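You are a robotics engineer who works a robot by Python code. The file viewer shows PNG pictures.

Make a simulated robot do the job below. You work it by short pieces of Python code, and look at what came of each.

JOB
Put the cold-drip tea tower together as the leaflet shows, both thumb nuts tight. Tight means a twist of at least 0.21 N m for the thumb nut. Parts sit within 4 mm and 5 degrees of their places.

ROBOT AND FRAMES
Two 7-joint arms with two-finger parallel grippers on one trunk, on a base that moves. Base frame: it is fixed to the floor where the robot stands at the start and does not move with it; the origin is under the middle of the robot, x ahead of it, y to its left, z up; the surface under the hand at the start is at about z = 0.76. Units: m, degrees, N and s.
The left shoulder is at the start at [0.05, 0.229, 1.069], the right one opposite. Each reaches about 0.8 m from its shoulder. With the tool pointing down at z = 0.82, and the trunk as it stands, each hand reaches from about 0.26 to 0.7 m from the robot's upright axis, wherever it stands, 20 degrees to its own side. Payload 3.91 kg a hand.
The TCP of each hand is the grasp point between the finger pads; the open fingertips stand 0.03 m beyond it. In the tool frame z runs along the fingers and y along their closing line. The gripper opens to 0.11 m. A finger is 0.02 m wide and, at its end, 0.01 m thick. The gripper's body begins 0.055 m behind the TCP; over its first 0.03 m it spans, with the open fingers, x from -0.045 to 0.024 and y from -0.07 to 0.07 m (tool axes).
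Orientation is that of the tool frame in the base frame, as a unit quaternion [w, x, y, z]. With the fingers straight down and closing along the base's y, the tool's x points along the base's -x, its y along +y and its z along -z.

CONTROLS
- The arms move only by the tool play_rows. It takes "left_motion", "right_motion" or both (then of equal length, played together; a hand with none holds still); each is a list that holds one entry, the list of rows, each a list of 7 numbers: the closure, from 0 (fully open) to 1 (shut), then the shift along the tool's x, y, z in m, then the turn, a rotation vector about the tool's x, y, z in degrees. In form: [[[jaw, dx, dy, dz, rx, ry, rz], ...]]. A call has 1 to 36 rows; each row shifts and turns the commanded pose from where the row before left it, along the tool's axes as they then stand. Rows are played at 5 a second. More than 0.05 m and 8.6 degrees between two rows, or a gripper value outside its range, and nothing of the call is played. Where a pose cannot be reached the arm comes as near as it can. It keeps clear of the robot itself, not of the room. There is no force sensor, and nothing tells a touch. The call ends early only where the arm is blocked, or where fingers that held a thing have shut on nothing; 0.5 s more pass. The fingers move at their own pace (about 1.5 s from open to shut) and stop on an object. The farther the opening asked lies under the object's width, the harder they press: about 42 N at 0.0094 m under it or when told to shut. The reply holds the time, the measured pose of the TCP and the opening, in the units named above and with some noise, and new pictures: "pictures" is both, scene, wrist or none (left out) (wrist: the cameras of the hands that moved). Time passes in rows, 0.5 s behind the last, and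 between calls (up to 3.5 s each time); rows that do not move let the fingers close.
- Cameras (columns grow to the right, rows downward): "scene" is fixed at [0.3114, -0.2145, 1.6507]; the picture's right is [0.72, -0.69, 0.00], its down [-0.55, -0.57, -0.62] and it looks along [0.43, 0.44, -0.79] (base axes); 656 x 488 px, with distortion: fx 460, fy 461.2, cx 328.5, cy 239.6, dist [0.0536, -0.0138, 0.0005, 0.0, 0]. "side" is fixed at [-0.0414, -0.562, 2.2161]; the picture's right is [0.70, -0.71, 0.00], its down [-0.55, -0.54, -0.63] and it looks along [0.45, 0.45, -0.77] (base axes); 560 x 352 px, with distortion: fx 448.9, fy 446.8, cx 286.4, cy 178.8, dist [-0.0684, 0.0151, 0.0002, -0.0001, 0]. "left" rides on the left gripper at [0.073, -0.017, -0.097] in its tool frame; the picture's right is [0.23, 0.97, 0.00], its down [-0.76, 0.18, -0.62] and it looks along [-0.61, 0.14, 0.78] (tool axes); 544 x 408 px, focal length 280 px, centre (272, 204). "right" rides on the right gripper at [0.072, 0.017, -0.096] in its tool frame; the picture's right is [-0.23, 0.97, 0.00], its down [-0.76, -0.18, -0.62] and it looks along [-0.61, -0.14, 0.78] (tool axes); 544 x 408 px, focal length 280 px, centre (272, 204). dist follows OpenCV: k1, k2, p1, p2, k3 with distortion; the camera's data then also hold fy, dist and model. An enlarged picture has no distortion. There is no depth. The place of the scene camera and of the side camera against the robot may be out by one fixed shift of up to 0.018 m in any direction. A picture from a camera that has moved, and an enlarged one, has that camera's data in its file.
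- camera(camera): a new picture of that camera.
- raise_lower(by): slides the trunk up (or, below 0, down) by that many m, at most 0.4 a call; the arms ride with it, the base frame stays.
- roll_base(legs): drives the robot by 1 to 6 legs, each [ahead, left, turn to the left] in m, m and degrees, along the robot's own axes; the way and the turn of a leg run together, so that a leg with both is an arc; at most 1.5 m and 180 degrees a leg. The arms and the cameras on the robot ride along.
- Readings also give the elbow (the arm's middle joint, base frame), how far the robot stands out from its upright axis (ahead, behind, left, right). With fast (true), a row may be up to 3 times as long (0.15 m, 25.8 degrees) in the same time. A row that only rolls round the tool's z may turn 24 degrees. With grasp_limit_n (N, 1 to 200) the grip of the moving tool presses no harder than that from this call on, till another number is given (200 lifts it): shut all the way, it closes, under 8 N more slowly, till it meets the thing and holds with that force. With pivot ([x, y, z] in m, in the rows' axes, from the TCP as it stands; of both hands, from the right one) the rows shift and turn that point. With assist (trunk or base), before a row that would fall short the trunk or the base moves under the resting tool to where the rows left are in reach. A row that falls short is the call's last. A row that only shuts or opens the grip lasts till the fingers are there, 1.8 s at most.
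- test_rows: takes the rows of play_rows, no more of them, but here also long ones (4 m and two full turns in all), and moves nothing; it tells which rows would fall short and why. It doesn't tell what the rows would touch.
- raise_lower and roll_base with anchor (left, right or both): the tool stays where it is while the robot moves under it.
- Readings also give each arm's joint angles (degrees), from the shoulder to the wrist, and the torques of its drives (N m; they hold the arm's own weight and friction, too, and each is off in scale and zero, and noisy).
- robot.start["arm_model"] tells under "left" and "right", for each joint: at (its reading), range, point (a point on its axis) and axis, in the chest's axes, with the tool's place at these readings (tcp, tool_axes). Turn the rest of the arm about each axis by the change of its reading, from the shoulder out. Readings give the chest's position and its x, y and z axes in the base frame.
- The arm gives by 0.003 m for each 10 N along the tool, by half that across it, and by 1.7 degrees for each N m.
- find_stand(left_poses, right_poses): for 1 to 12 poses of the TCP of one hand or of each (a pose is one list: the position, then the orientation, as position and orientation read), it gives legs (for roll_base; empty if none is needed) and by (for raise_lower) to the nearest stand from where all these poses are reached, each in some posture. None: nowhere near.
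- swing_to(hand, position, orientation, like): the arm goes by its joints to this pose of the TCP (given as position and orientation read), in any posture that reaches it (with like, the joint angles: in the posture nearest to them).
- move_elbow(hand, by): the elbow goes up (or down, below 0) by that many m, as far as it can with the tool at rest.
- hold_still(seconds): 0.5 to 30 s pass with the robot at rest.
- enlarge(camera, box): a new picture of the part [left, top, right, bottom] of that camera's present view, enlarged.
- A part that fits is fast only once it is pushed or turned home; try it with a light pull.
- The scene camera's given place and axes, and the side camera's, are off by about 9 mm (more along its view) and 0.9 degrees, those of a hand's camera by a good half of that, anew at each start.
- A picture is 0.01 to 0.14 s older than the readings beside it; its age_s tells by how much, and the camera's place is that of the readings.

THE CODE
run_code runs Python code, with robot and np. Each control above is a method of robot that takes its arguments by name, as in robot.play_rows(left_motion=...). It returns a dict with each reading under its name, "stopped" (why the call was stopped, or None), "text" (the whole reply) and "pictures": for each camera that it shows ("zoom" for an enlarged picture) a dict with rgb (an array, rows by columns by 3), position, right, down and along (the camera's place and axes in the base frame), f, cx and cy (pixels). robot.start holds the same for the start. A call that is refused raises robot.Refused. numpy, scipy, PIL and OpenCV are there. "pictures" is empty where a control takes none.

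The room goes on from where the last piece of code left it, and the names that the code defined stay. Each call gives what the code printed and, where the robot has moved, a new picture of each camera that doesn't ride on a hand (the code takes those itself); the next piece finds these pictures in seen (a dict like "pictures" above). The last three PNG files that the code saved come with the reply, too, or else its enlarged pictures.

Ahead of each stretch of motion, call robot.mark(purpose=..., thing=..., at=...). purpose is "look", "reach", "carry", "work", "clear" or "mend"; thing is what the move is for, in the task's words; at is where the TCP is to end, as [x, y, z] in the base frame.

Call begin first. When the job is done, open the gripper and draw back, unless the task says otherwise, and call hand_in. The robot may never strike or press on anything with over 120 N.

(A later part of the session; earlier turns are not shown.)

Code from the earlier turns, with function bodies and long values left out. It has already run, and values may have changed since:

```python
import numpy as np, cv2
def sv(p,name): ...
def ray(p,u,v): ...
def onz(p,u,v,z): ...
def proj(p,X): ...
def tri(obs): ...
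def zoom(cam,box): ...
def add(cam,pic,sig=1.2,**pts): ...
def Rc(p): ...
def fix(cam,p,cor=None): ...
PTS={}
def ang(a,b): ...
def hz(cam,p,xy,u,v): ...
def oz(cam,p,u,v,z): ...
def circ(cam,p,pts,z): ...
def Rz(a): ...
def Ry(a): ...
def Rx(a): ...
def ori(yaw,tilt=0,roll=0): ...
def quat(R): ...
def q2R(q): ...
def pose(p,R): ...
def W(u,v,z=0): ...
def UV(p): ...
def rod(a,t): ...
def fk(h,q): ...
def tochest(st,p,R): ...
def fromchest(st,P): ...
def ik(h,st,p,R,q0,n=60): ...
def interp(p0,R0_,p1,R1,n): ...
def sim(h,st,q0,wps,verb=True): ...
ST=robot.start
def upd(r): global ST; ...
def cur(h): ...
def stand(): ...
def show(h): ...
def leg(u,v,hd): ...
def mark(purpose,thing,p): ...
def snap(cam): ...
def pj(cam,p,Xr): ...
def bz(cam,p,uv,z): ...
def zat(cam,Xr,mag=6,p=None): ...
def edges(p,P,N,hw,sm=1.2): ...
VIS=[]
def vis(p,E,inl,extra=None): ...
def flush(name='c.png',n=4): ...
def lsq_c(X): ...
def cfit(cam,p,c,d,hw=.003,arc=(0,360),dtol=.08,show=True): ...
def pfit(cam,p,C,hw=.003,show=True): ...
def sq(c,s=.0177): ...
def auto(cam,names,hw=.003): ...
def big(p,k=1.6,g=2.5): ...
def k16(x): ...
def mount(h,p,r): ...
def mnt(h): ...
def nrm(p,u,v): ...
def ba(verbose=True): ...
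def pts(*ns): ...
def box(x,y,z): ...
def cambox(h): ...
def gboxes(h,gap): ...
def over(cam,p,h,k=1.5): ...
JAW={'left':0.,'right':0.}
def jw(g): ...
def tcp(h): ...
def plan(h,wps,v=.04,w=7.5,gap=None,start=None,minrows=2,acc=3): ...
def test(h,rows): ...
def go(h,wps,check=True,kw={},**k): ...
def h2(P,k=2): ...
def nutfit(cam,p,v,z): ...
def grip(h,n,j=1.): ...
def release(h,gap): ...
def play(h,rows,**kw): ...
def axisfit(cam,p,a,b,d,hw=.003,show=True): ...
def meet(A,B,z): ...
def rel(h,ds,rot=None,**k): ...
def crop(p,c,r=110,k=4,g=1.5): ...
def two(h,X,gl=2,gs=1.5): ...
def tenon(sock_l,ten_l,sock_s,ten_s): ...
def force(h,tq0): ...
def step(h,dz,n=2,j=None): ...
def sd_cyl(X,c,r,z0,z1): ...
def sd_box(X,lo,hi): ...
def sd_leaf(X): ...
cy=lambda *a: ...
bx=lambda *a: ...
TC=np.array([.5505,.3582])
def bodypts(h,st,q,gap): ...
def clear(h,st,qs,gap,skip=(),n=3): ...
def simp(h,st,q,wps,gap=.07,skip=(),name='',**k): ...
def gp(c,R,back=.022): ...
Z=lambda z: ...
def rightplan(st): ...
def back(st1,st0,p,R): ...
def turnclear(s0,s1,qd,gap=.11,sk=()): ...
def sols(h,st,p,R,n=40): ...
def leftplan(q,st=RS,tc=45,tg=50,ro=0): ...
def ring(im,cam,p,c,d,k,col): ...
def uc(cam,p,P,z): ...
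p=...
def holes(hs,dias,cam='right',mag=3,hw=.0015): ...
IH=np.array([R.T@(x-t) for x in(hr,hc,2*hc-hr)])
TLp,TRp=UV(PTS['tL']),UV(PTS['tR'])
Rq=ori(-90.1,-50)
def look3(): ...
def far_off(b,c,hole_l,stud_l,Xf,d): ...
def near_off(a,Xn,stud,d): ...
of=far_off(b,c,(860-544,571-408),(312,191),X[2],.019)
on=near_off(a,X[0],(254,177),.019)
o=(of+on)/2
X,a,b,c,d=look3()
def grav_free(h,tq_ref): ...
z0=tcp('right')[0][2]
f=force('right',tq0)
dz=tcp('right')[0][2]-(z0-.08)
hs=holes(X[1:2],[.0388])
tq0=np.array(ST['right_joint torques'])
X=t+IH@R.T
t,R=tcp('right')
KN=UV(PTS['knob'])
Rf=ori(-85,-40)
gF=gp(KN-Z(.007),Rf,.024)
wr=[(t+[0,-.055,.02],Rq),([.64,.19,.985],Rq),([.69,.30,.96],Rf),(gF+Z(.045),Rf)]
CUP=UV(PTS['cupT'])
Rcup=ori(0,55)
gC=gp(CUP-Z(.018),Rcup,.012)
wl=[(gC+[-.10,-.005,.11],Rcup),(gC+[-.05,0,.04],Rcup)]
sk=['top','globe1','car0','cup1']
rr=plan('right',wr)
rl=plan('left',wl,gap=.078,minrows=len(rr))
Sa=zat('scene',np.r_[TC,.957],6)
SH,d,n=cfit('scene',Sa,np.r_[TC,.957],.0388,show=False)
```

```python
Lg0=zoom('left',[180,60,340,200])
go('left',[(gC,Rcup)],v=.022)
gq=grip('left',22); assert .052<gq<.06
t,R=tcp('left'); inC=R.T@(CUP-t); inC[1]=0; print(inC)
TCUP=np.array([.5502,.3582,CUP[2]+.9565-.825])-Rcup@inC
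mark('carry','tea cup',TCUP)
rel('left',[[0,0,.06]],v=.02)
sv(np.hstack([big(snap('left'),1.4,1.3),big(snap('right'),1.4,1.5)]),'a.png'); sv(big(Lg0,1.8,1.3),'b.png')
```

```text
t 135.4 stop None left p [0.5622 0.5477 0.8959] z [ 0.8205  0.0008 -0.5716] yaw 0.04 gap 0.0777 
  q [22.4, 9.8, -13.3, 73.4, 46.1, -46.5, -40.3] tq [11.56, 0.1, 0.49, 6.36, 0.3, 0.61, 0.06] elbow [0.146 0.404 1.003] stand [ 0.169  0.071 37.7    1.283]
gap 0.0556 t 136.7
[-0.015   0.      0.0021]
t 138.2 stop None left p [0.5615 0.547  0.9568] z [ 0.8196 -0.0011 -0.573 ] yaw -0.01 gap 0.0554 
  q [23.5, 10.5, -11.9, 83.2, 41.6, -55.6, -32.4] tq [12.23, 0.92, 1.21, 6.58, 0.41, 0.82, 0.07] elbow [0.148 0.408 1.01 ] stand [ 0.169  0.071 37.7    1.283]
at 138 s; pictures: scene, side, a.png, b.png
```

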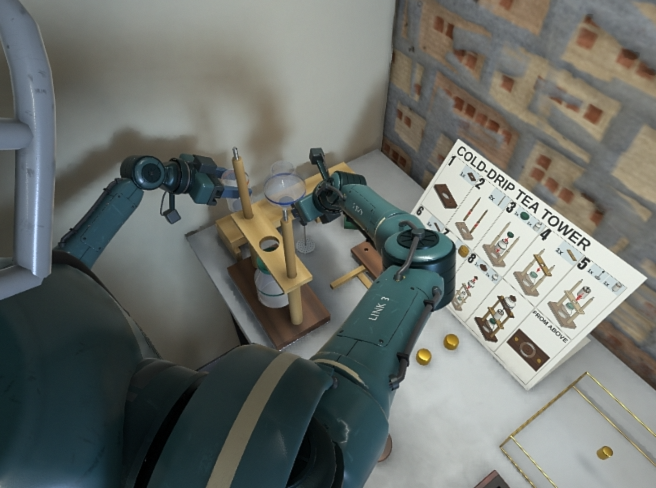

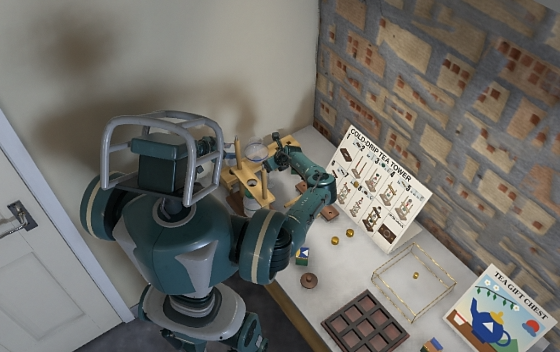

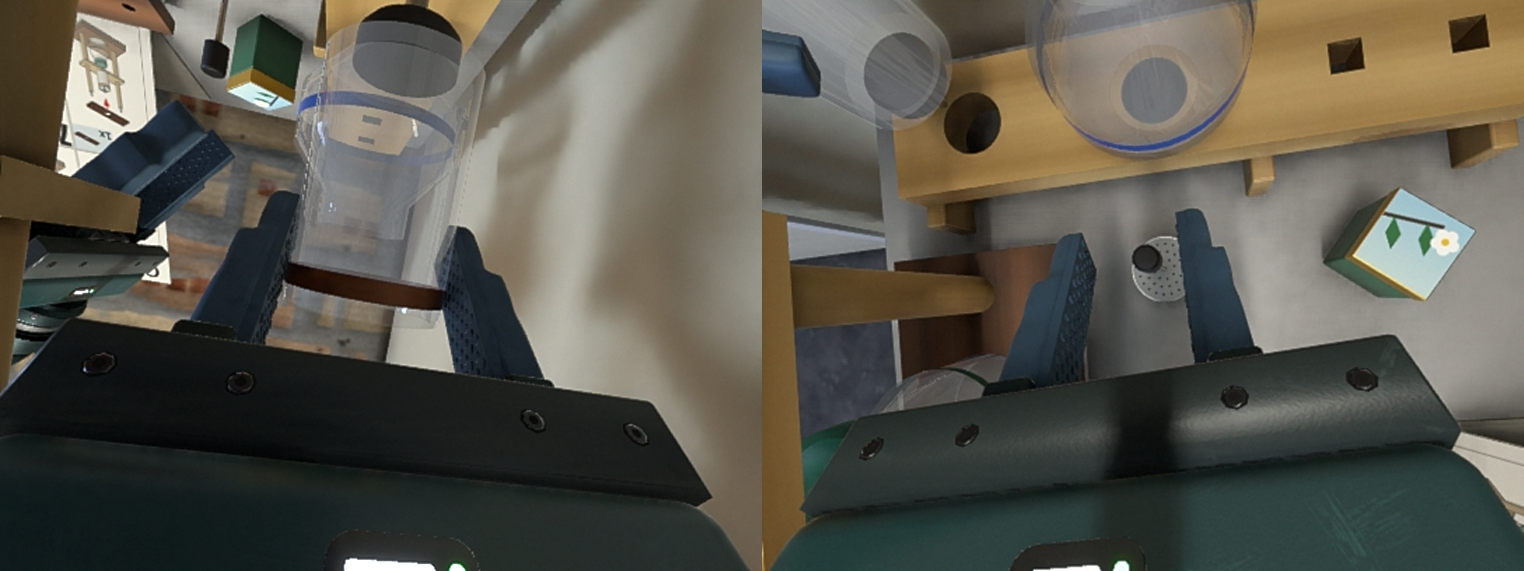

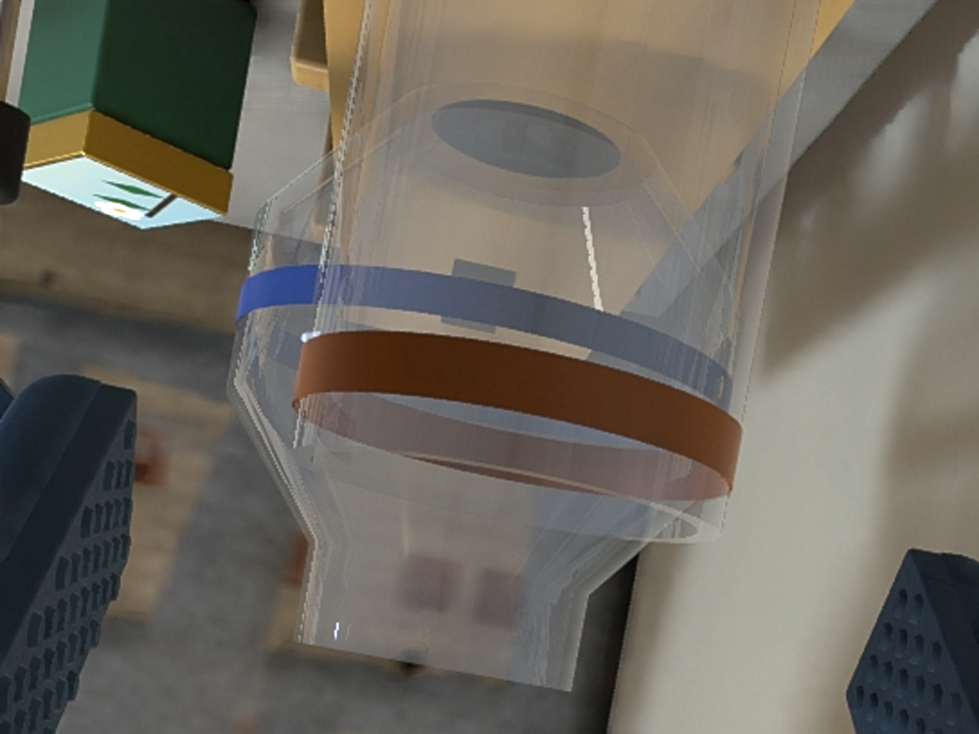

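```python
wl=[([.475,.535,1.02],Rcup),([.445,.445,1.07],Rcup),([.475,.368,1.083],Rcup),(TCUP+Z(.056),Rcup),(TCUP+Z(.024),Rcup)]
simp('left',stand(),np.array(ST['left_joint angles']),wl,.056,sk+['cup0'])
go('left',wl,v=.035); tq0=np.array(ST['left_joint torques'])
t,R=tcp('left'); m=t+R@inC; print(m)
La=zoom('left',[200,0,380,135]); Sa=zat('scene',m-Z(.06),5); sv(big(La,2,1.4),'a.png'); sv(big(Sa,1.6,1.3),'b.png')
```

```text
n13 err 0.0001 [ 14   2 -29 118  14 -74  -3] elb [0.14 0.34 0.99] [(0.032, 'postL', 'finger'), (0.032, 'postR', 'finger'), (0.04, 'shelf', 'finger')]
t 141.4 stop None left p [0.5402 0.3588 1.0526] z [ 0.8206 -0.0009 -0.5715] yaw -0.01 gap 0.0554 
  q [14.3, 2.2, -28.5, 118.0, 14.1, -74.1, -2.7] tq [8.57, -3.45, -0.14, 6.11, -0.07, 0.89, 0.1] elbow [0.14  0.343 0.986] stand [ 0.169  0.071 37.7    1.284]
[0.5507 0.3588 1.0627]
at 141 s; pictures: scene, side, a.png, b.png
```

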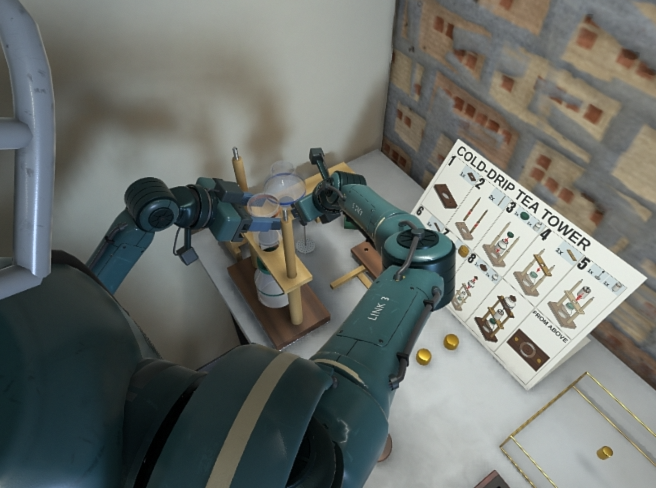

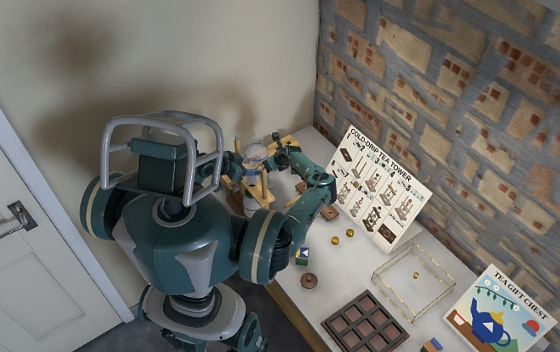

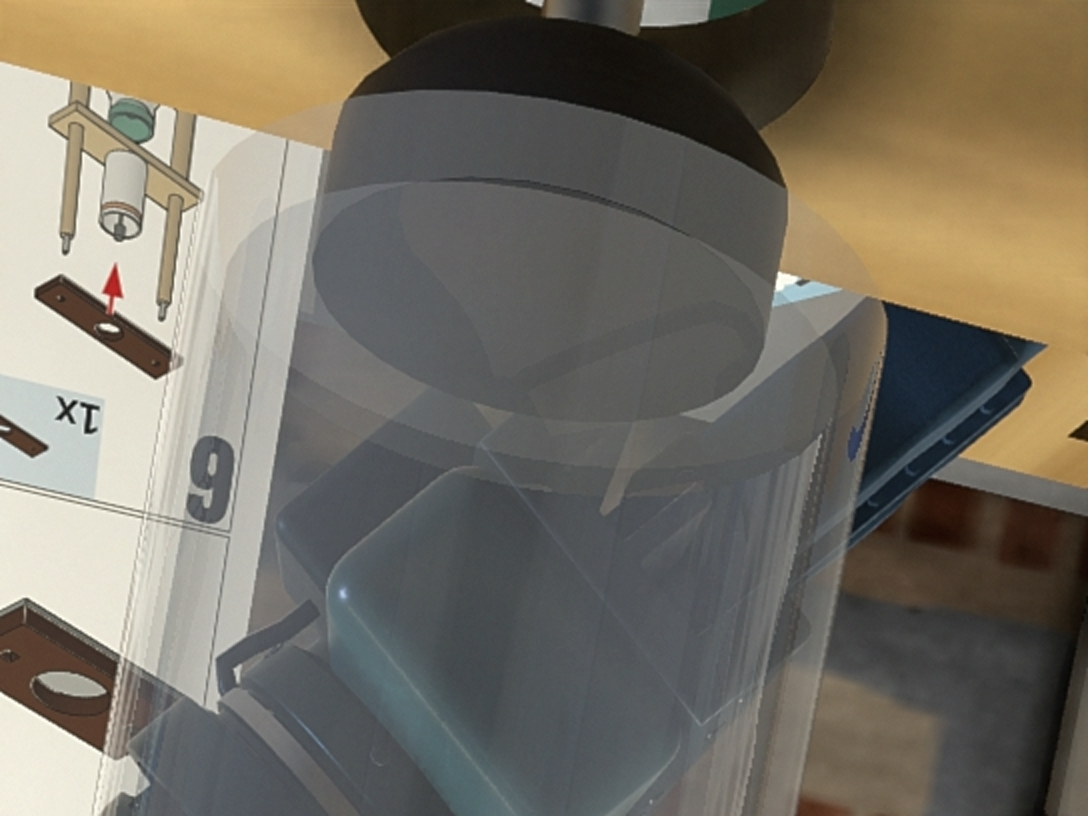

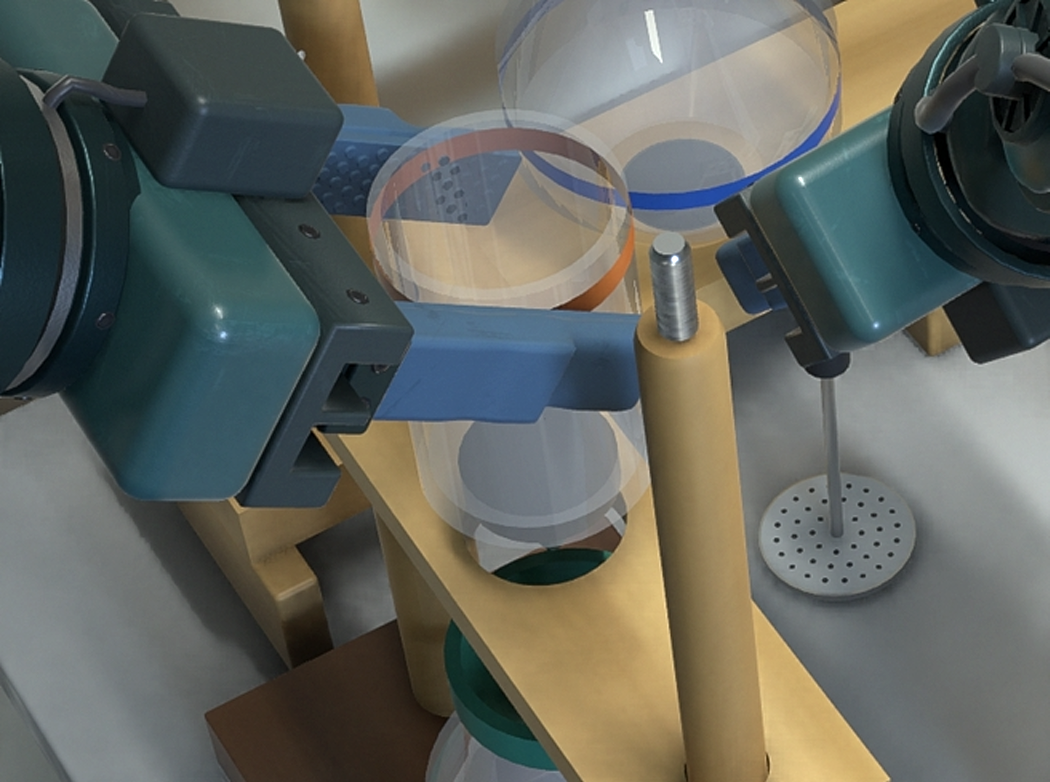

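```python
print('hole L',uc('left',La,h2([(357,0),(366,28),(390,60),(765,130),(810,92),(831,40),(832,0)]),.9565))
print('hole S',uc('scene',Sa,h2([(469,545),(495,574),(540,585),(595,569),(622,535)],1.6),.9565))
for z in(.978,.980,.982):
    print(z,'plug L',uc('left',La,h2([(312,252),(340,205),(470,179),(620,203),(740,280),(767,340),(720,400),(600,421),(450,386),(345,315)]),z),'S',uc('scene',Sa,h2([(458,462),(474,422),(480,505),(537,523),(590,503),(618,456),(604,417)],1.6),z))
for z in(.966,.968,.97): print(z,'plug bottom',uc('left',La,h2([(345,103),(390,60),(470,25),(545,18),(640,35),(720,85),(780,165)]),z))
print('rim',uc('scene',Sa,h2([(367,210),(500,109),(632,205),(500,310)],1.6),m[2]),uc('scene',Sa,h2([(385,210),(500,123),(612,205),(500,294)],1.6),m[2]))
```

```text
hole L (array([0.5481, 0.3579, 0.9565]), 0.0381)
hole S (array([0.5499, 0.3575, 0.9565]), 0.0376)
0.978 plug L (array([0.5514, 0.3588, 0.978 ]), 0.0366) S (array([0.5512, 0.3591, 0.978 ]), 0.0378)
0.98 plug L (array([0.5473, 0.3584, 0.98  ]), 0.0355) S (array([0.5506, 0.3576, 0.98  ]), 0.0377)
0.982 plug L (array([0.5432, 0.3579, 0.982 ]), 0.0344) S (array([0.55 , 0.356, 0.982]), 0.0376)
0.966 plug bottom (array([0.5525, 0.3588, 0.966 ]), 0.0355)
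0.968 plug bottom (array([0.549 , 0.3584, 0.968 ]), 0.0346)
0.97 plug bottom (array([0.5455, 0.358 , 0.97  ]), 0.0337)
rim (array([0.5515, 0.359 , 1.0627]), 0.0582) (array([0.5514, 0.3592, 1.0627]), 0.0497)
at 141 s; pictures: none, as the robot has not moved
```

```python
z0=tcp('left')[0][2]
rel('left',[[-.0011,-.0007,-.005],[-.0011,-.0007,-.0135]],v=.005); f=force('left',tq0); print(f,tcp('left')[0][2]-z0)
if f[2]>-2.5:
    rel('left',[[0,0,-.0098]],v=.005); print(force('left',tq0),tcp('left')[0][2]-z0)
t,R=tcp('left'); m=t+R@inC; print(m)
La=zoom('left',[200,0,380,135]); Sa=zat('scene',m-Z(.05),5); sv(np.hstack([big(La,1.2,1.4)[:489],big(Sa,1,1.3)]),'a.png')
```

```text
t 142.8 stop None left p [0.5386 0.358  1.0383] z [ 0.8206 -0.0009 -0.5715] yaw -0.01 gap 0.0554 
  q [12.8, 2.8, -28.8, 117.2, 13.8, -71.6, -3.0] tq [8.28, -2.76, -0.04, 6.0, 0.01, 1.01, 0.02] elbow [0.131 0.342 0.982] stand [ 0.169  0.071 37.7    1.284]
[ 0.7 -0.  -0.2] -0.01356245116973187
t 143.9 stop None left p [0.5392 0.3572 1.0274] z [ 0.8206 -0.0009 -0.5715] yaw -0.01 gap 0.0554 
  q [11.8, 3.1, -29.1, 116.3, 13.6, -69.7, -3.3] tq [7.71, -2.72, -0.06, 6.54, -0.1, 1.02, 0.09] elbow [0.128 0.338 0.984] stand [ 0.169  0.071 37.7    1.284]
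[-0.9  0.2  0.7] -0.02388289541314781
[0.55   0.357  1.0388]
at 144 s; pictures: scene, side, a.png
```

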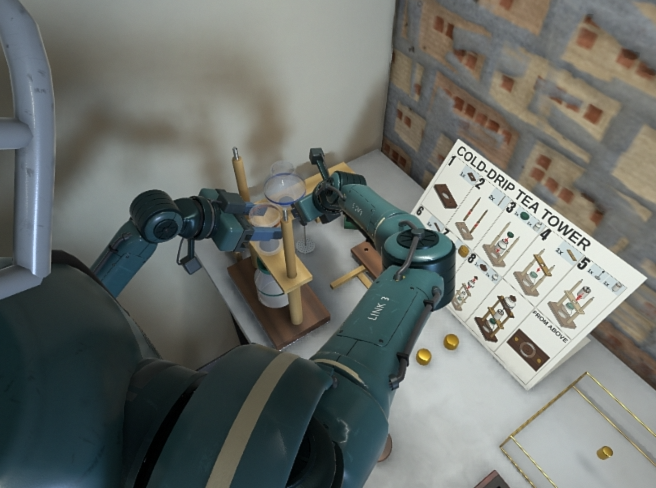

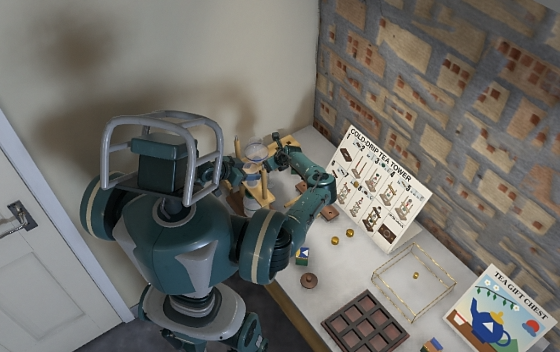

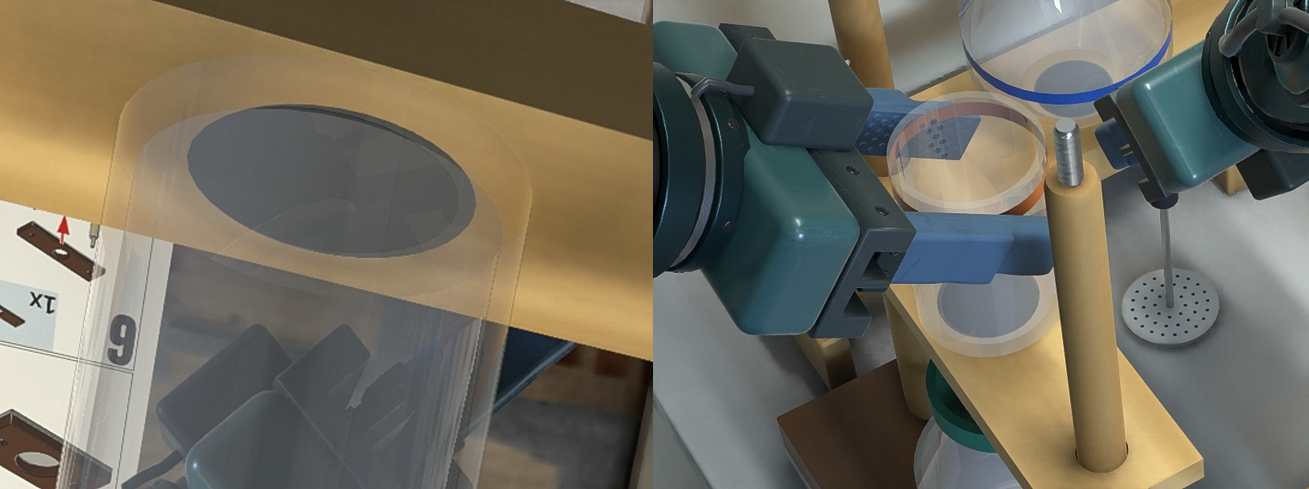

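```python
PK,RK=np.array([.40,.46,1.145]),ori(-15,52)
mark('clear','tea cup',PK)
release('left',.074); t,R=tcp('left')
wl=[(t+[-.05,0,.03],Rcup),([.44,.385,1.095],Rcup),(PK,RK)]
simp('left',stand(),np.array(ST['left_joint angles']),wl,.075,['top','globe1','car0','cup0'])
go('left',wl)
Rk1=zat('right',KN,6); c,d,n=cfit('right',Rk1,KN-Z(.001),.0135,hw=.001,dtol=.1); print(c,d,n,KN)
gF=gp(KN-Z(.007),Rf,.024); mark('reach','filter',gF)
go('right',[(gF,Rf)],v=.02)
sv(np.hstack([big(snap('left'),1.4,1.3),big(zat('right',KN,2.5),1.4,1.5)]),'a.png'); VIS.clear()
```

```text
gap 0.0746 t 144.5
        n9 err 0.0000 [ 19  24   1 132  62 -96 -14] elb [0.08 0.45 1.02] [(0.008, 'cup1', 'finger'), (0.023, 'postR', 'finger'), (0.025, 'postL', 'finger')]
t 146.9 stop None left p [0.3996 0.4606 1.1474] z [ 0.7634 -0.1985 -0.6147] yaw -14.8 gap 0.0746 
  q [19.7, 22.7, 2.0, 131.7, 61.6, -97.6, -14.8] tq [7.67, 2.48, 0.88, 3.59, 0.0, 0.8, 0.12] elbow [0.083 0.445 1.022] stand [ 0.169  0.071 37.7    1.283]
[0.6793 0.4493 0.8587] 0.0137524715563464 68 [0.6797 0.45   0.8597]
t 148.1 stop None right p [0.6817 0.4357 0.8713] z [-0.0551  0.64   -0.7664] yaw -85.15 gap 0.0362 
  q [65.9, 9.7, -99.4, 40.5, -65.6, 29.2, -45.0] tq [11.35, -1.22, 5.45, 1.13, 0.0, -0.86, 0.02] elbow [0.594 0.067 1.151] stand [ 0.169  0.071 37.7    1.283]
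at 148 s; pictures: scene, side, a.png
```

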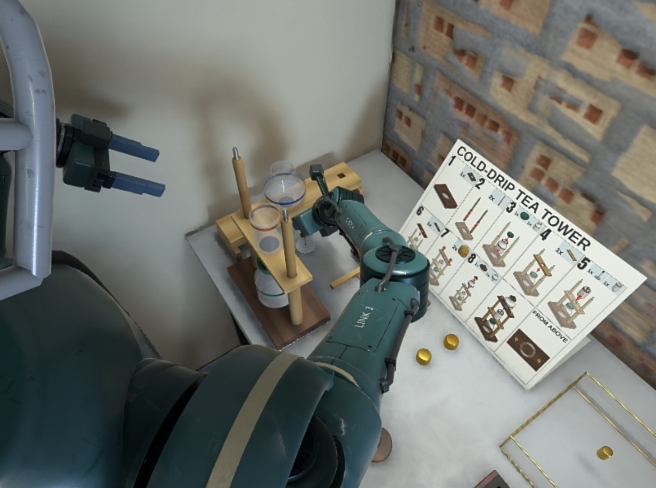

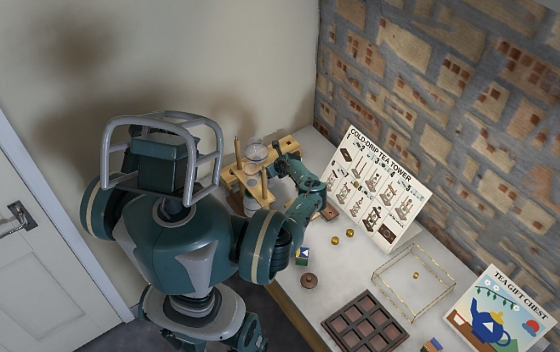

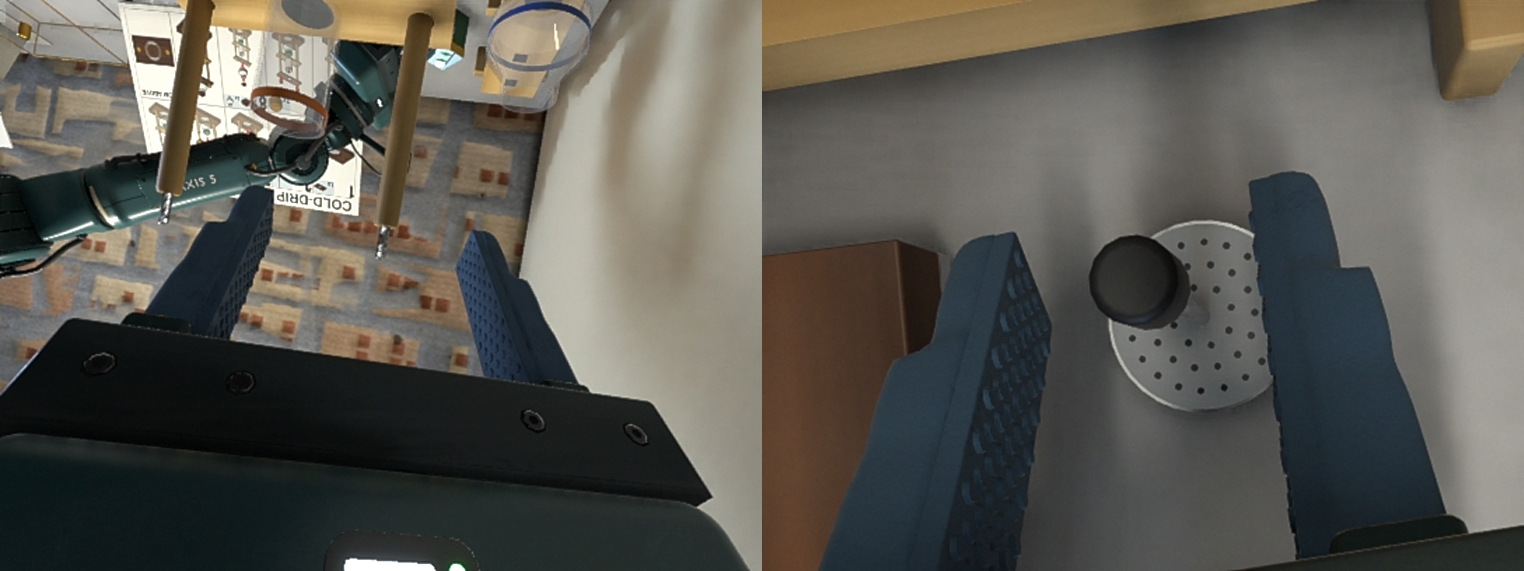

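```python
gq=grip('right',20); assert .011<gq<.016
t,R=tcp('right'); FI=UV(PTS['filt']); inF=R.T@(FI-t); inF[1]=0; print(inF); ZF=t[2]
Rg=ori(-6,-40); T=np.array([.5498,.3578,FI[2]+.2])-Rg@inF
mark('carry','filter',T)
wr=[(t+Z(.05),Rf),([.69,.40,1.06],ori(-50,-40)),([.66,.365,1.17],ori(-14,-40)),(T+[.03,0,.108],Rg),(T+Z(.10),Rg),(T+Z(.087),Rg)]
simp('right',stand(),np.array(ST['right_joint angles']),wr+[(T,Rg)],.014,['top','globe1','car0','cup0','filt0'])
go('right',wr); tq0=np.array(ST['right_joint torques'])
t,R=tcp('right'); m=t+R@inF; print(m)
Rz1=zat('right',m,3); Sa=zat('scene',m,6); La=zat('left',m,4); sv(big(Rz1,2,1.5),'a.png'); sv(np.hstack([big(Sa,1.3,1.2)[:612],big(La,1.5,1.3)]),'b.png')
```

```text
gap 0.0129 t 149.9
[-0.0576  0.      0.0909]
        n19 err 0.0000 [ 83  17 -90  61 -55  87 -94] elb [0.63 0.05 1.24] [(0.0, 'cup1', 'finger'), (0.027, 'postR', 'body'), (0.033, 'globe0', 'finger')]
t 153.7 stop None right p [0.5635 0.3562 1.1585] z [-0.6401  0.0693 -0.7651] yaw -5.98 gap 0.0129 
  q [90.8, 17.2, -87.0, 62.9, -50.7, 92.7, -88.4] tq [11.43, 0.23, 8.12, 0.56, 0.41, -0.28, 0.02] elbow [0.631 0.047 1.288] stand [ 0.169  0.071 37.7    1.283]
[0.55   0.3587 1.0516]
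at 154 s; pictures: scene, side, a.png, b.png
```

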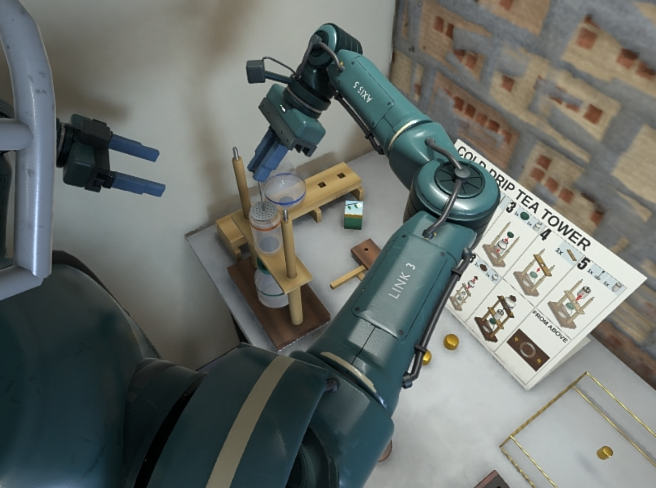

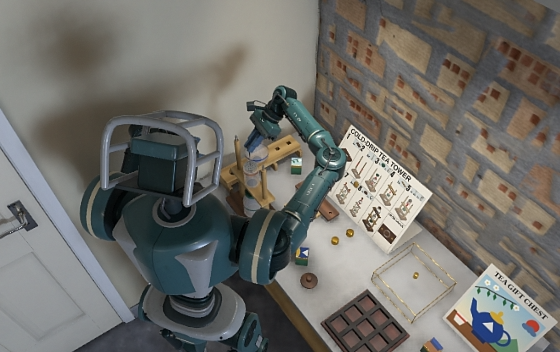

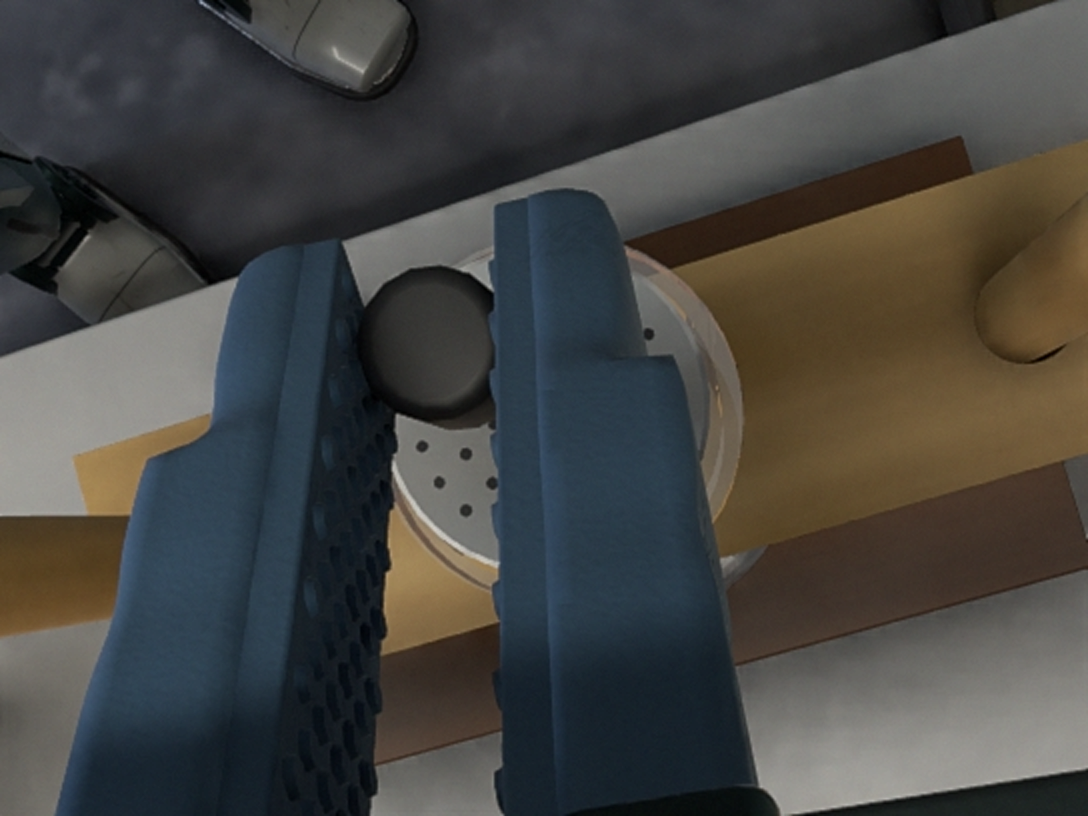

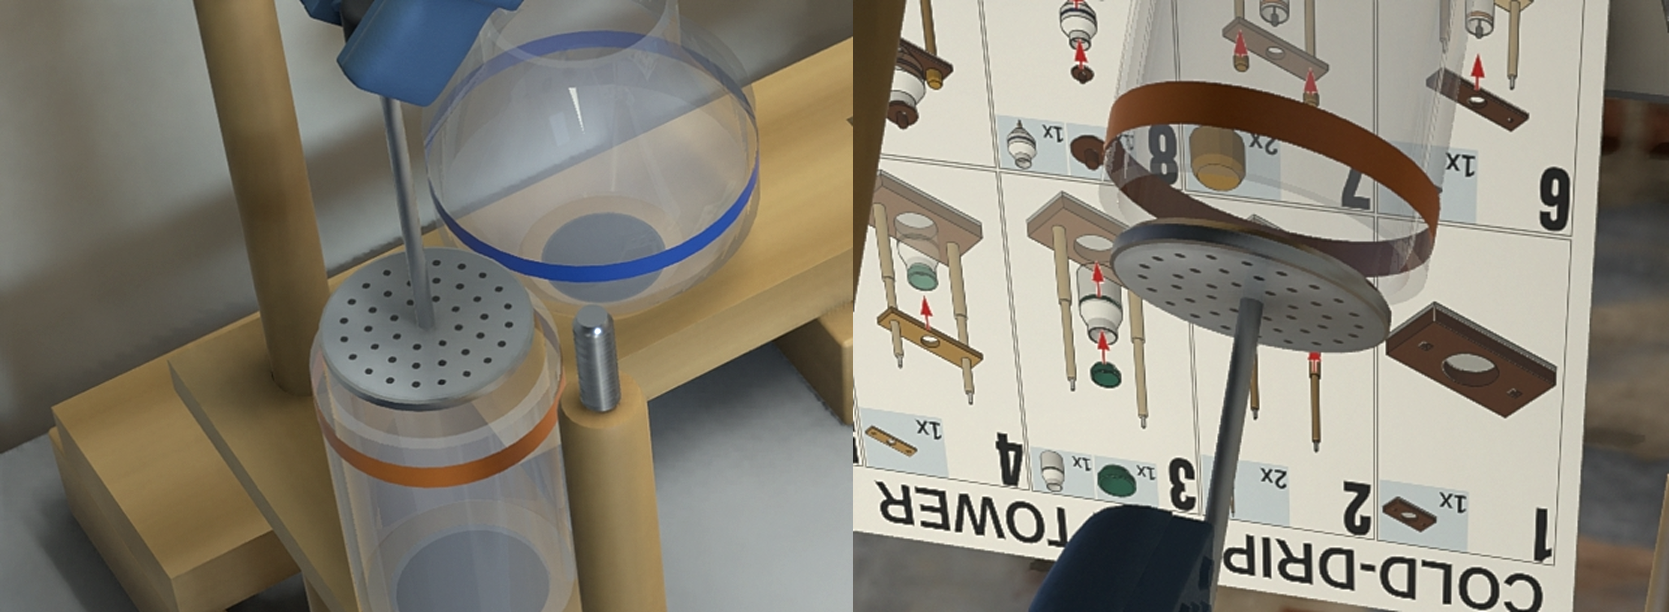

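```python
D,res=tri([(fix('scene',Sa),*h2((426,322),1.3)),(fix('left',La),*h2((1251-853,299),1.5))]); D=UV(D)
B_,res2=tri([(fix('scene',Sa),*h2((440,389),1.3)),(fix('left',La),*h2((1272-853,179),1.5))]); B_=UV(B_)
rim=uc('scene',Sa,h2([(311,365),(345,425),(435,451),(520,420),(562,355),(535,303)],1.3),1.04)
print(D,res,B_,res2,rim)
print('right: disc',uc('right',Rz1,h2([(393,470),(430,530),(495,568),(705,420),(690,340),(640,275)]),D[2]),'rim',uc('right',Rz1,h2([(395,505),(440,560),(495,594),(743,420),(722,325),(660,260),(720,520)]),1.04))
o=D-rim[0]; print(o); assert np.linalg.norm(o[:2])<.003
z0=tcp('right')[0][2]
rel('right',[[-o[0]*.9,-o[1]*.9,-.004],[-o[0]*.9,-o[1]*.9,-.016]],v=.006); print(force('right',tq0),tcp('right')[0][2]-z0)
t,R=tcp('right'); m=t+R@inF; Sa=zat('scene',m,6); La=zat('left',m,4); sv(np.hstack([big(Sa,1.3,1.2)[:612],big(La,1.5,1.3)]),'b.png')
```

```text
[0.5492 0.357  1.0515] [0.0003049614732006331, 0.000304961473200359] [0.5499 0.3564 1.0299] [0.00012224424211722758, 0.00012224424211709827] (array([0.5501, 0.3564, 1.04  ]), 0.0551)
right: disc (array([0.5505, 0.3583, 1.0515]), 0.0471) rim (array([0.5516, 0.3594, 1.04  ]), 0.056)
[-0.0009  0.0005  0.0115]
t 155.1 stop None right p [0.566  0.3553 1.1421] z [-0.64    0.0719 -0.765 ] yaw -6.12 gap 0.0129 
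  q [89.3, 17.4, -87.5, 63.1, -51.6, 91.6, -89.3] tq [11.36, -0.22, 8.1, 0.37, 0.43, -0.24, -0.03] elbow [0.632 0.05  1.28 ] stand [ 0.169  0.071 37.7    1.283]
[-0.2 -0.1 -0.1] -0.016042627050305125
at 155 s; pictures: scene, side, b.png
```

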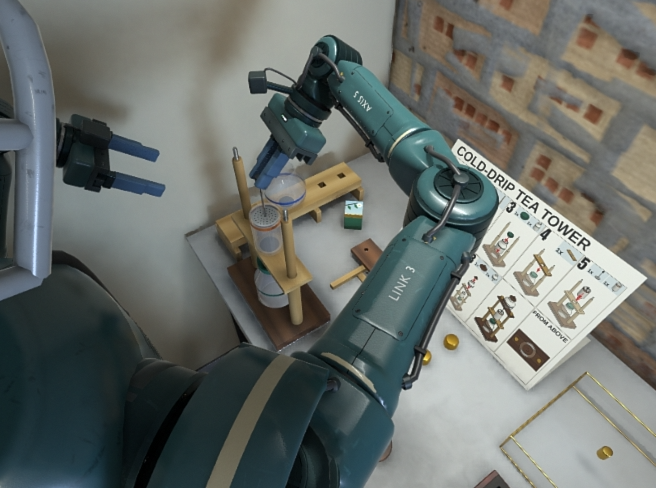

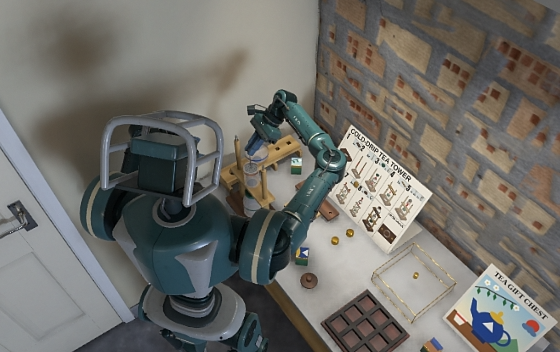

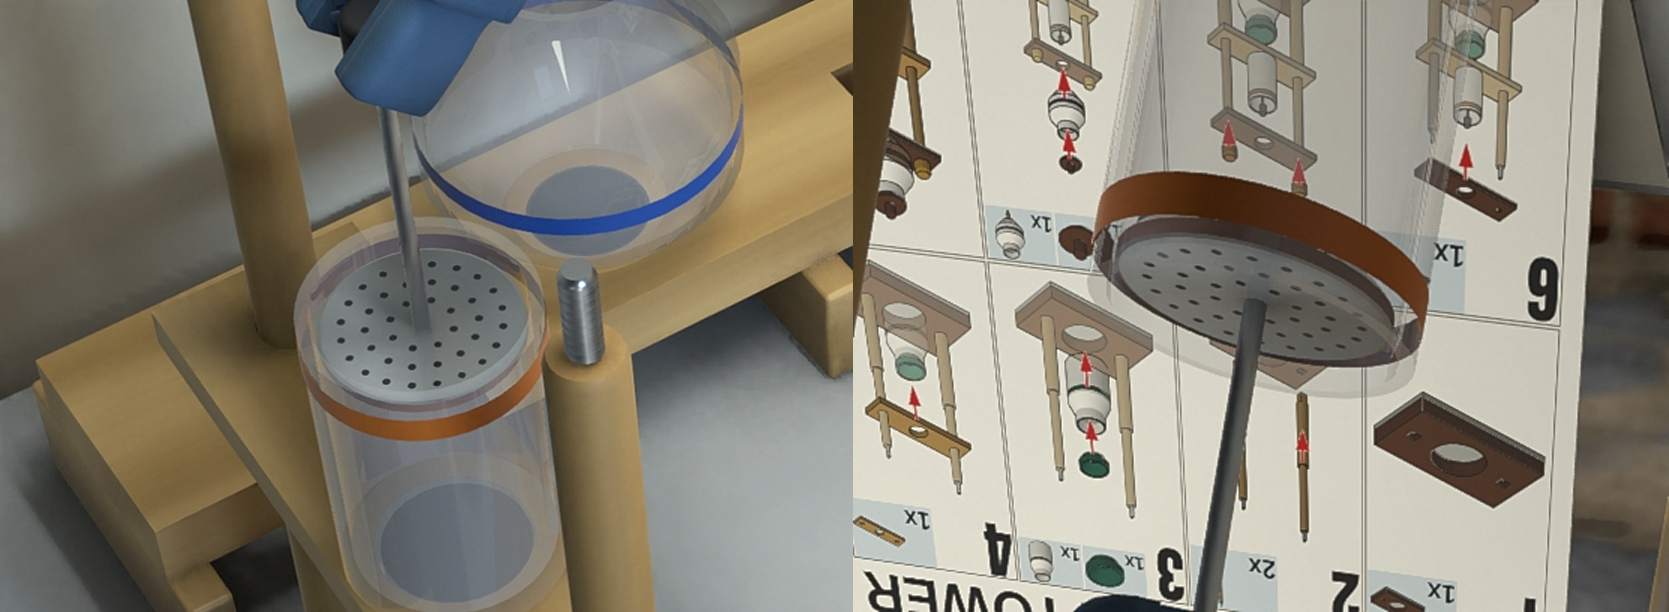

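```python
z0=tcp('right')[0][2]
rel('right',[[-.0005,.0004,-.0725]],v=.016); print(force('right',tq0),tcp('right')[0][2]-z0)
t,R=tcp('right'); m=t+R@inF; print(m); Sa=zat('scene',m+Z(.045),6); La=zat('left',m+Z(.05),2.5); sv(np.hstack([big(Sa,1.3,1.2)[:612],big(La,1.5,1.3)]),'b.png')
```

```text
t 157.1 stop None right p [0.5644 0.3554 1.0709] z [-0.64    0.0719 -0.765 ] yaw -6.12 gap 0.0129 
  q [82.5, 16.8, -89.3, 61.6, -55.6, 86.9, -94.0] tq [10.74, -0.29, 6.81, 0.58, 0.19, -0.12, -0.02] elbow [0.629 0.05  1.242] stand [ 0.169  0.071 37.7    1.283]
[-0.7 -0.8 -2.6] -0.07151993915878396
[0.5505 0.3568 0.964 ]
at 157 s; pictures: scene, side, b.png
```

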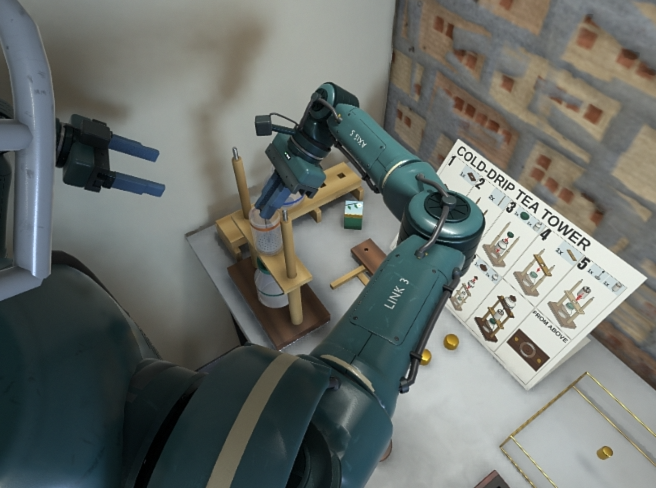

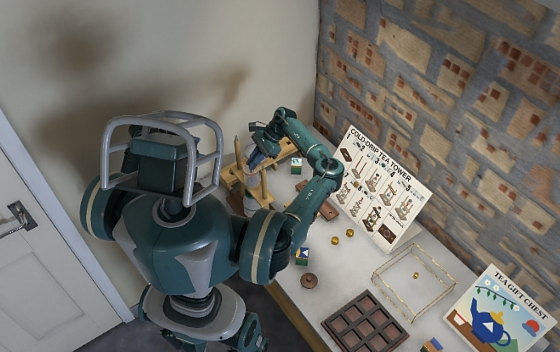

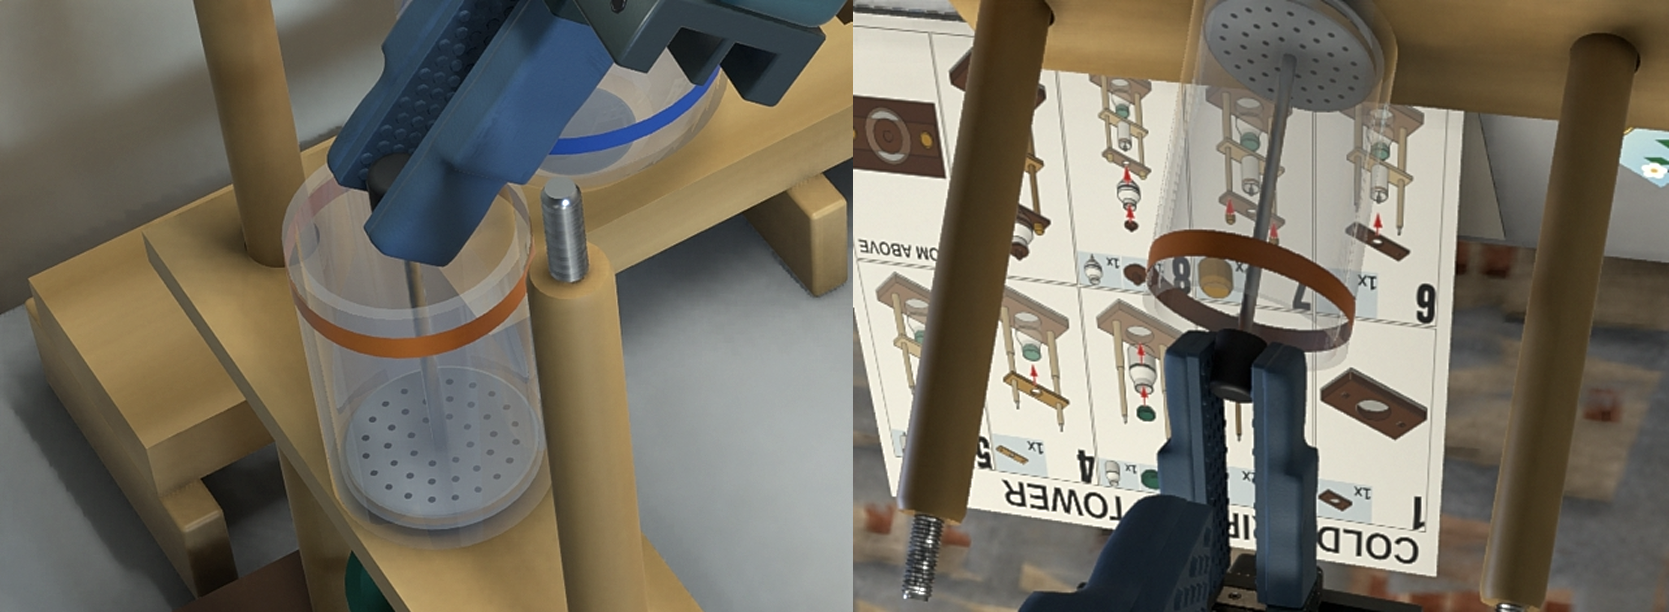

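```python
def go2(h,wps,gap,i0,i1=None,**k):
    rows=plan(h,wps,**k); n=len(rows); j0=JAW[h]
    for i in range(n): rows[i][0]=float(np.interp(i,[i0,i1 or n-3],[j0,jw(gap)]))
    tt=test(h,rows); assert 'every row' in tt,tt
    play(h,rows); show(h)
mark('clear','filter',[.62,.35,1.11])
release('right',.024); t,R=tcp('right')
HL,HR=UV(PTS['tpL']),UV(PTS['tpR']); ya=np.degrees(np.arctan2(-(HL-HR)[0],(HL-HR)[1])); Rp=ori(-90+ya,-50); g=gp(HR-Z(.0055),Rp,.0175)
wr=[(t+[.028,-.003,.03],Rg),([.685,.33,1.085],ori(-22,-42)),([.77,.20,.92],ori(-75,-48)),(g+Z(.04),Rp)]
simp('right',stand(),np.array(ST['right_joint angles']),wr,.05,['top','globe1','car0','cup0','filt0','cup1'])
mark('reach','top plate',g)
go2('right',wr,.074,4)
hs=holes([HR,(HL+HR)/2],[.01,.0395]); VIS.clear()
sv(np.hstack([big(snap('right'),1.2,1.5)[:489],zat('scene',np.r_[TC,1.0],6)['rgb']]),'a.png')
```

```text
gap 0.0238 t 157.7
        n16 err 0.0001 [ 44  47 -76  56 -38  35 -94] elb [ 0.61 -0.15  1.12] [(0.031, 'postR', 'body'), (0.04, 'postL', 'finger'), (0.041, 'leaf', 'finger')]
t 161.2 stop None right p [0.7846 0.1629 0.831 ] z [-0.0125  0.7658 -0.6429] yaw -89.22 gap 0.0744 
  q [43.8, 47.2, -75.5, 56.5, -38.8, 34.6, -93.1] tq [8.35, 4.96, 6.69, 2.6, 0.2, -0.1, 0.0] elbow [ 0.606 -0.15   1.121] stand [ 0.169  0.071 37.7    1.283]
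right [0.7839 0.1742 0.7853] 0.0104 60 diff [-1.7 -1.2]
right [0.7828 0.2595 0.7853] 0.0395 58 diff [-2.  -0.8]
at 161 s; pictures: scene, side, a.png
```

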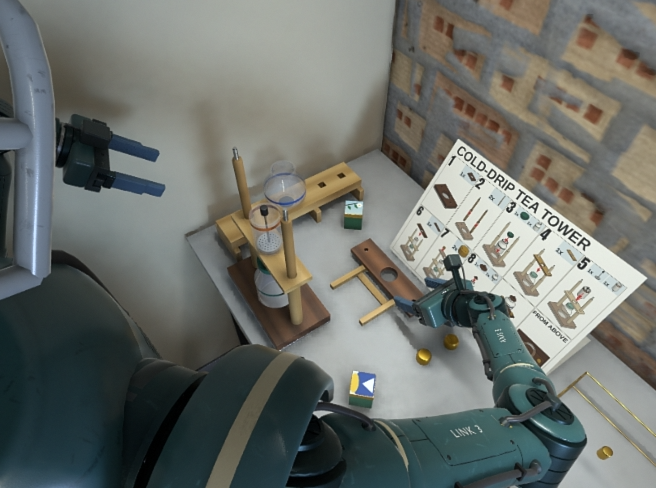

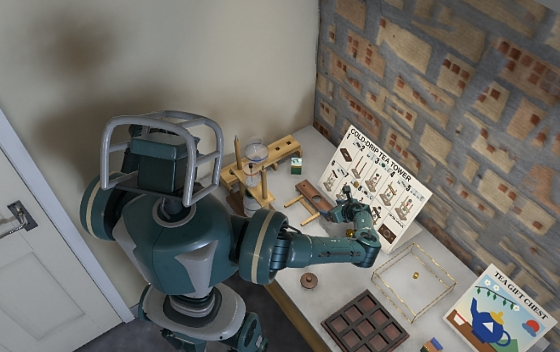

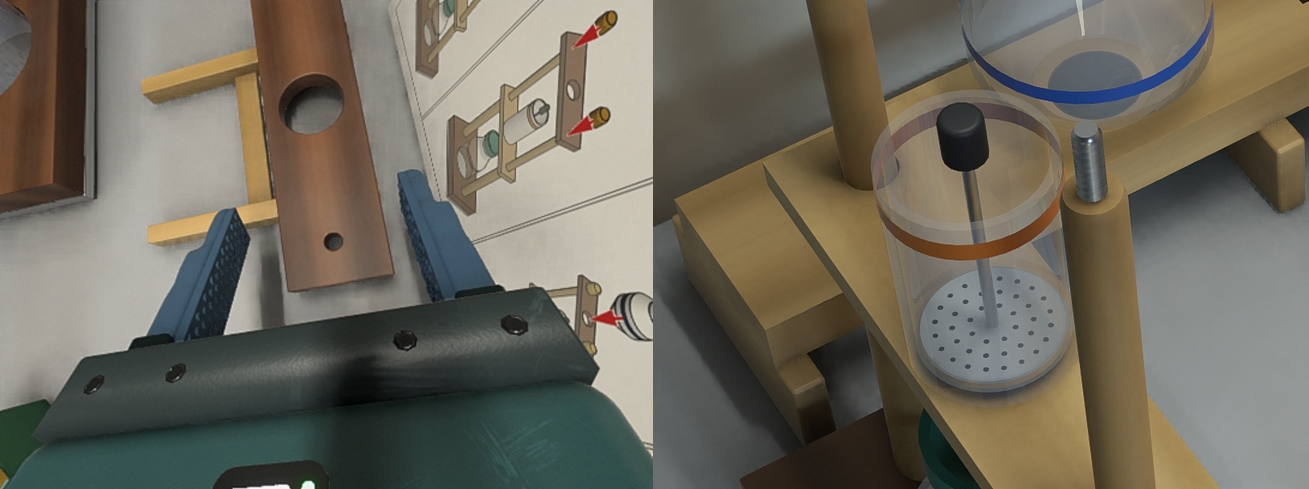

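```python
sL_=crop(p:=zat('scene',TLp,6),pj('scene',p,TLp),50,4,1.2); sR_=crop(p:=zat('scene',TRp,6),pj('scene',p,TRp),50,4,1.2)
lL_=crop(p:=zat('left',TLp,6),pj('left',p,TLp),50,4,1.4); lR_=crop(p:=zat('left',TRp,6),pj('left',p,TRp),50,4,1.4)
sv(np.hstack([x['rgb'] for x in(sL_,sR_,lL_,lR_)]),'b.png'); print(pj('scene',sL_,TLp),pj('scene',sR_,TRp),pj('left',lL_,TLp),pj('left',lR_,TRp))
go('right',[(g+[-.0003,0,0],Rp)],v=.02)
gq=grip('right',200); assert .053<gq<.06
t,R=tcp('right'); IH=np.array([R.T@(x-t) for x in(HR,(HL+HR)/2,HL)]); IH[:,1]=0; print(IH)
T=np.r_[(TLp+TRp)[:2]/2+[.0015,0],1.1495]-Rq@IH[1]; mark('carry','top plate',T-Z(.031))
wps=[(t+Z(.045),Rp),([.74,.19,1.02],Rq),([.66,.235,1.16],Rq),(T+[.03,0,.025],Rq),(T+Z(.018),Rq),(T,Rq)]
simp('right',stand(),np.array(ST['right_joint angles']),wps,.058,['top','globe1','car0'])
go('right',wps,v=.035); tq0=np.array(ST['right_joint torques'])
X,a,b,c,d=look3(); print(X)
```

```text
[200.1468 203.4482] [200.538  202.2252] [200.5332 201.3357] [201.6542 201.6499]
t 162.6 stop None right p [0.7864 0.1621 0.7911] z [-0.0117  0.7655 -0.6433] yaw -89.19 gap 0.0744 
  q [40.7, 39.5, -71.3, 42.9, -36.6, 39.3, -101.8] tq [8.35, 4.8, 5.62, 2.31, 0.28, 0.02, 0.0] elbow [ 0.593 -0.117  1.098] stand [ 0.169  0.071 37.7    1.283]
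gap 0.0577 t 163.8
[[0.0036 0.     0.0142]
 [0.058  0.     0.0794]
 [0.1124 0.     0.1446]]
        n17 err 0.0001 [  95   58  -97  133 -115   41   35] elb [ 0.64 -0.17  1.3 ] [(0.017, 'postR', 'finger'), (0.021, 'leaf', 'finger'), (0.024, 'nutB', 'body')]
t 167.8 stop None right p [0.5506 0.261  1.156 ] z [-0.0006  0.7655 -0.6434] yaw -90.06 gap 0.0577 
  q [99.7, 57.8, -102.0, 132.6, -115.8, 39.2, 36.4] tq [7.09, -1.1, 8.81, -0.2, -0.45, -1.05, 0.01] elbow [ 0.646 -0.17   1.311] stand [ 0.167  0.07  37.7    1.284]
[[0.5506 0.2734 1.1492]
 [0.5507 0.3584 1.1489]
 [0.5507 0.4433 1.1485]]
at 168 s; pictures: scene, side, b.png, a.png
```

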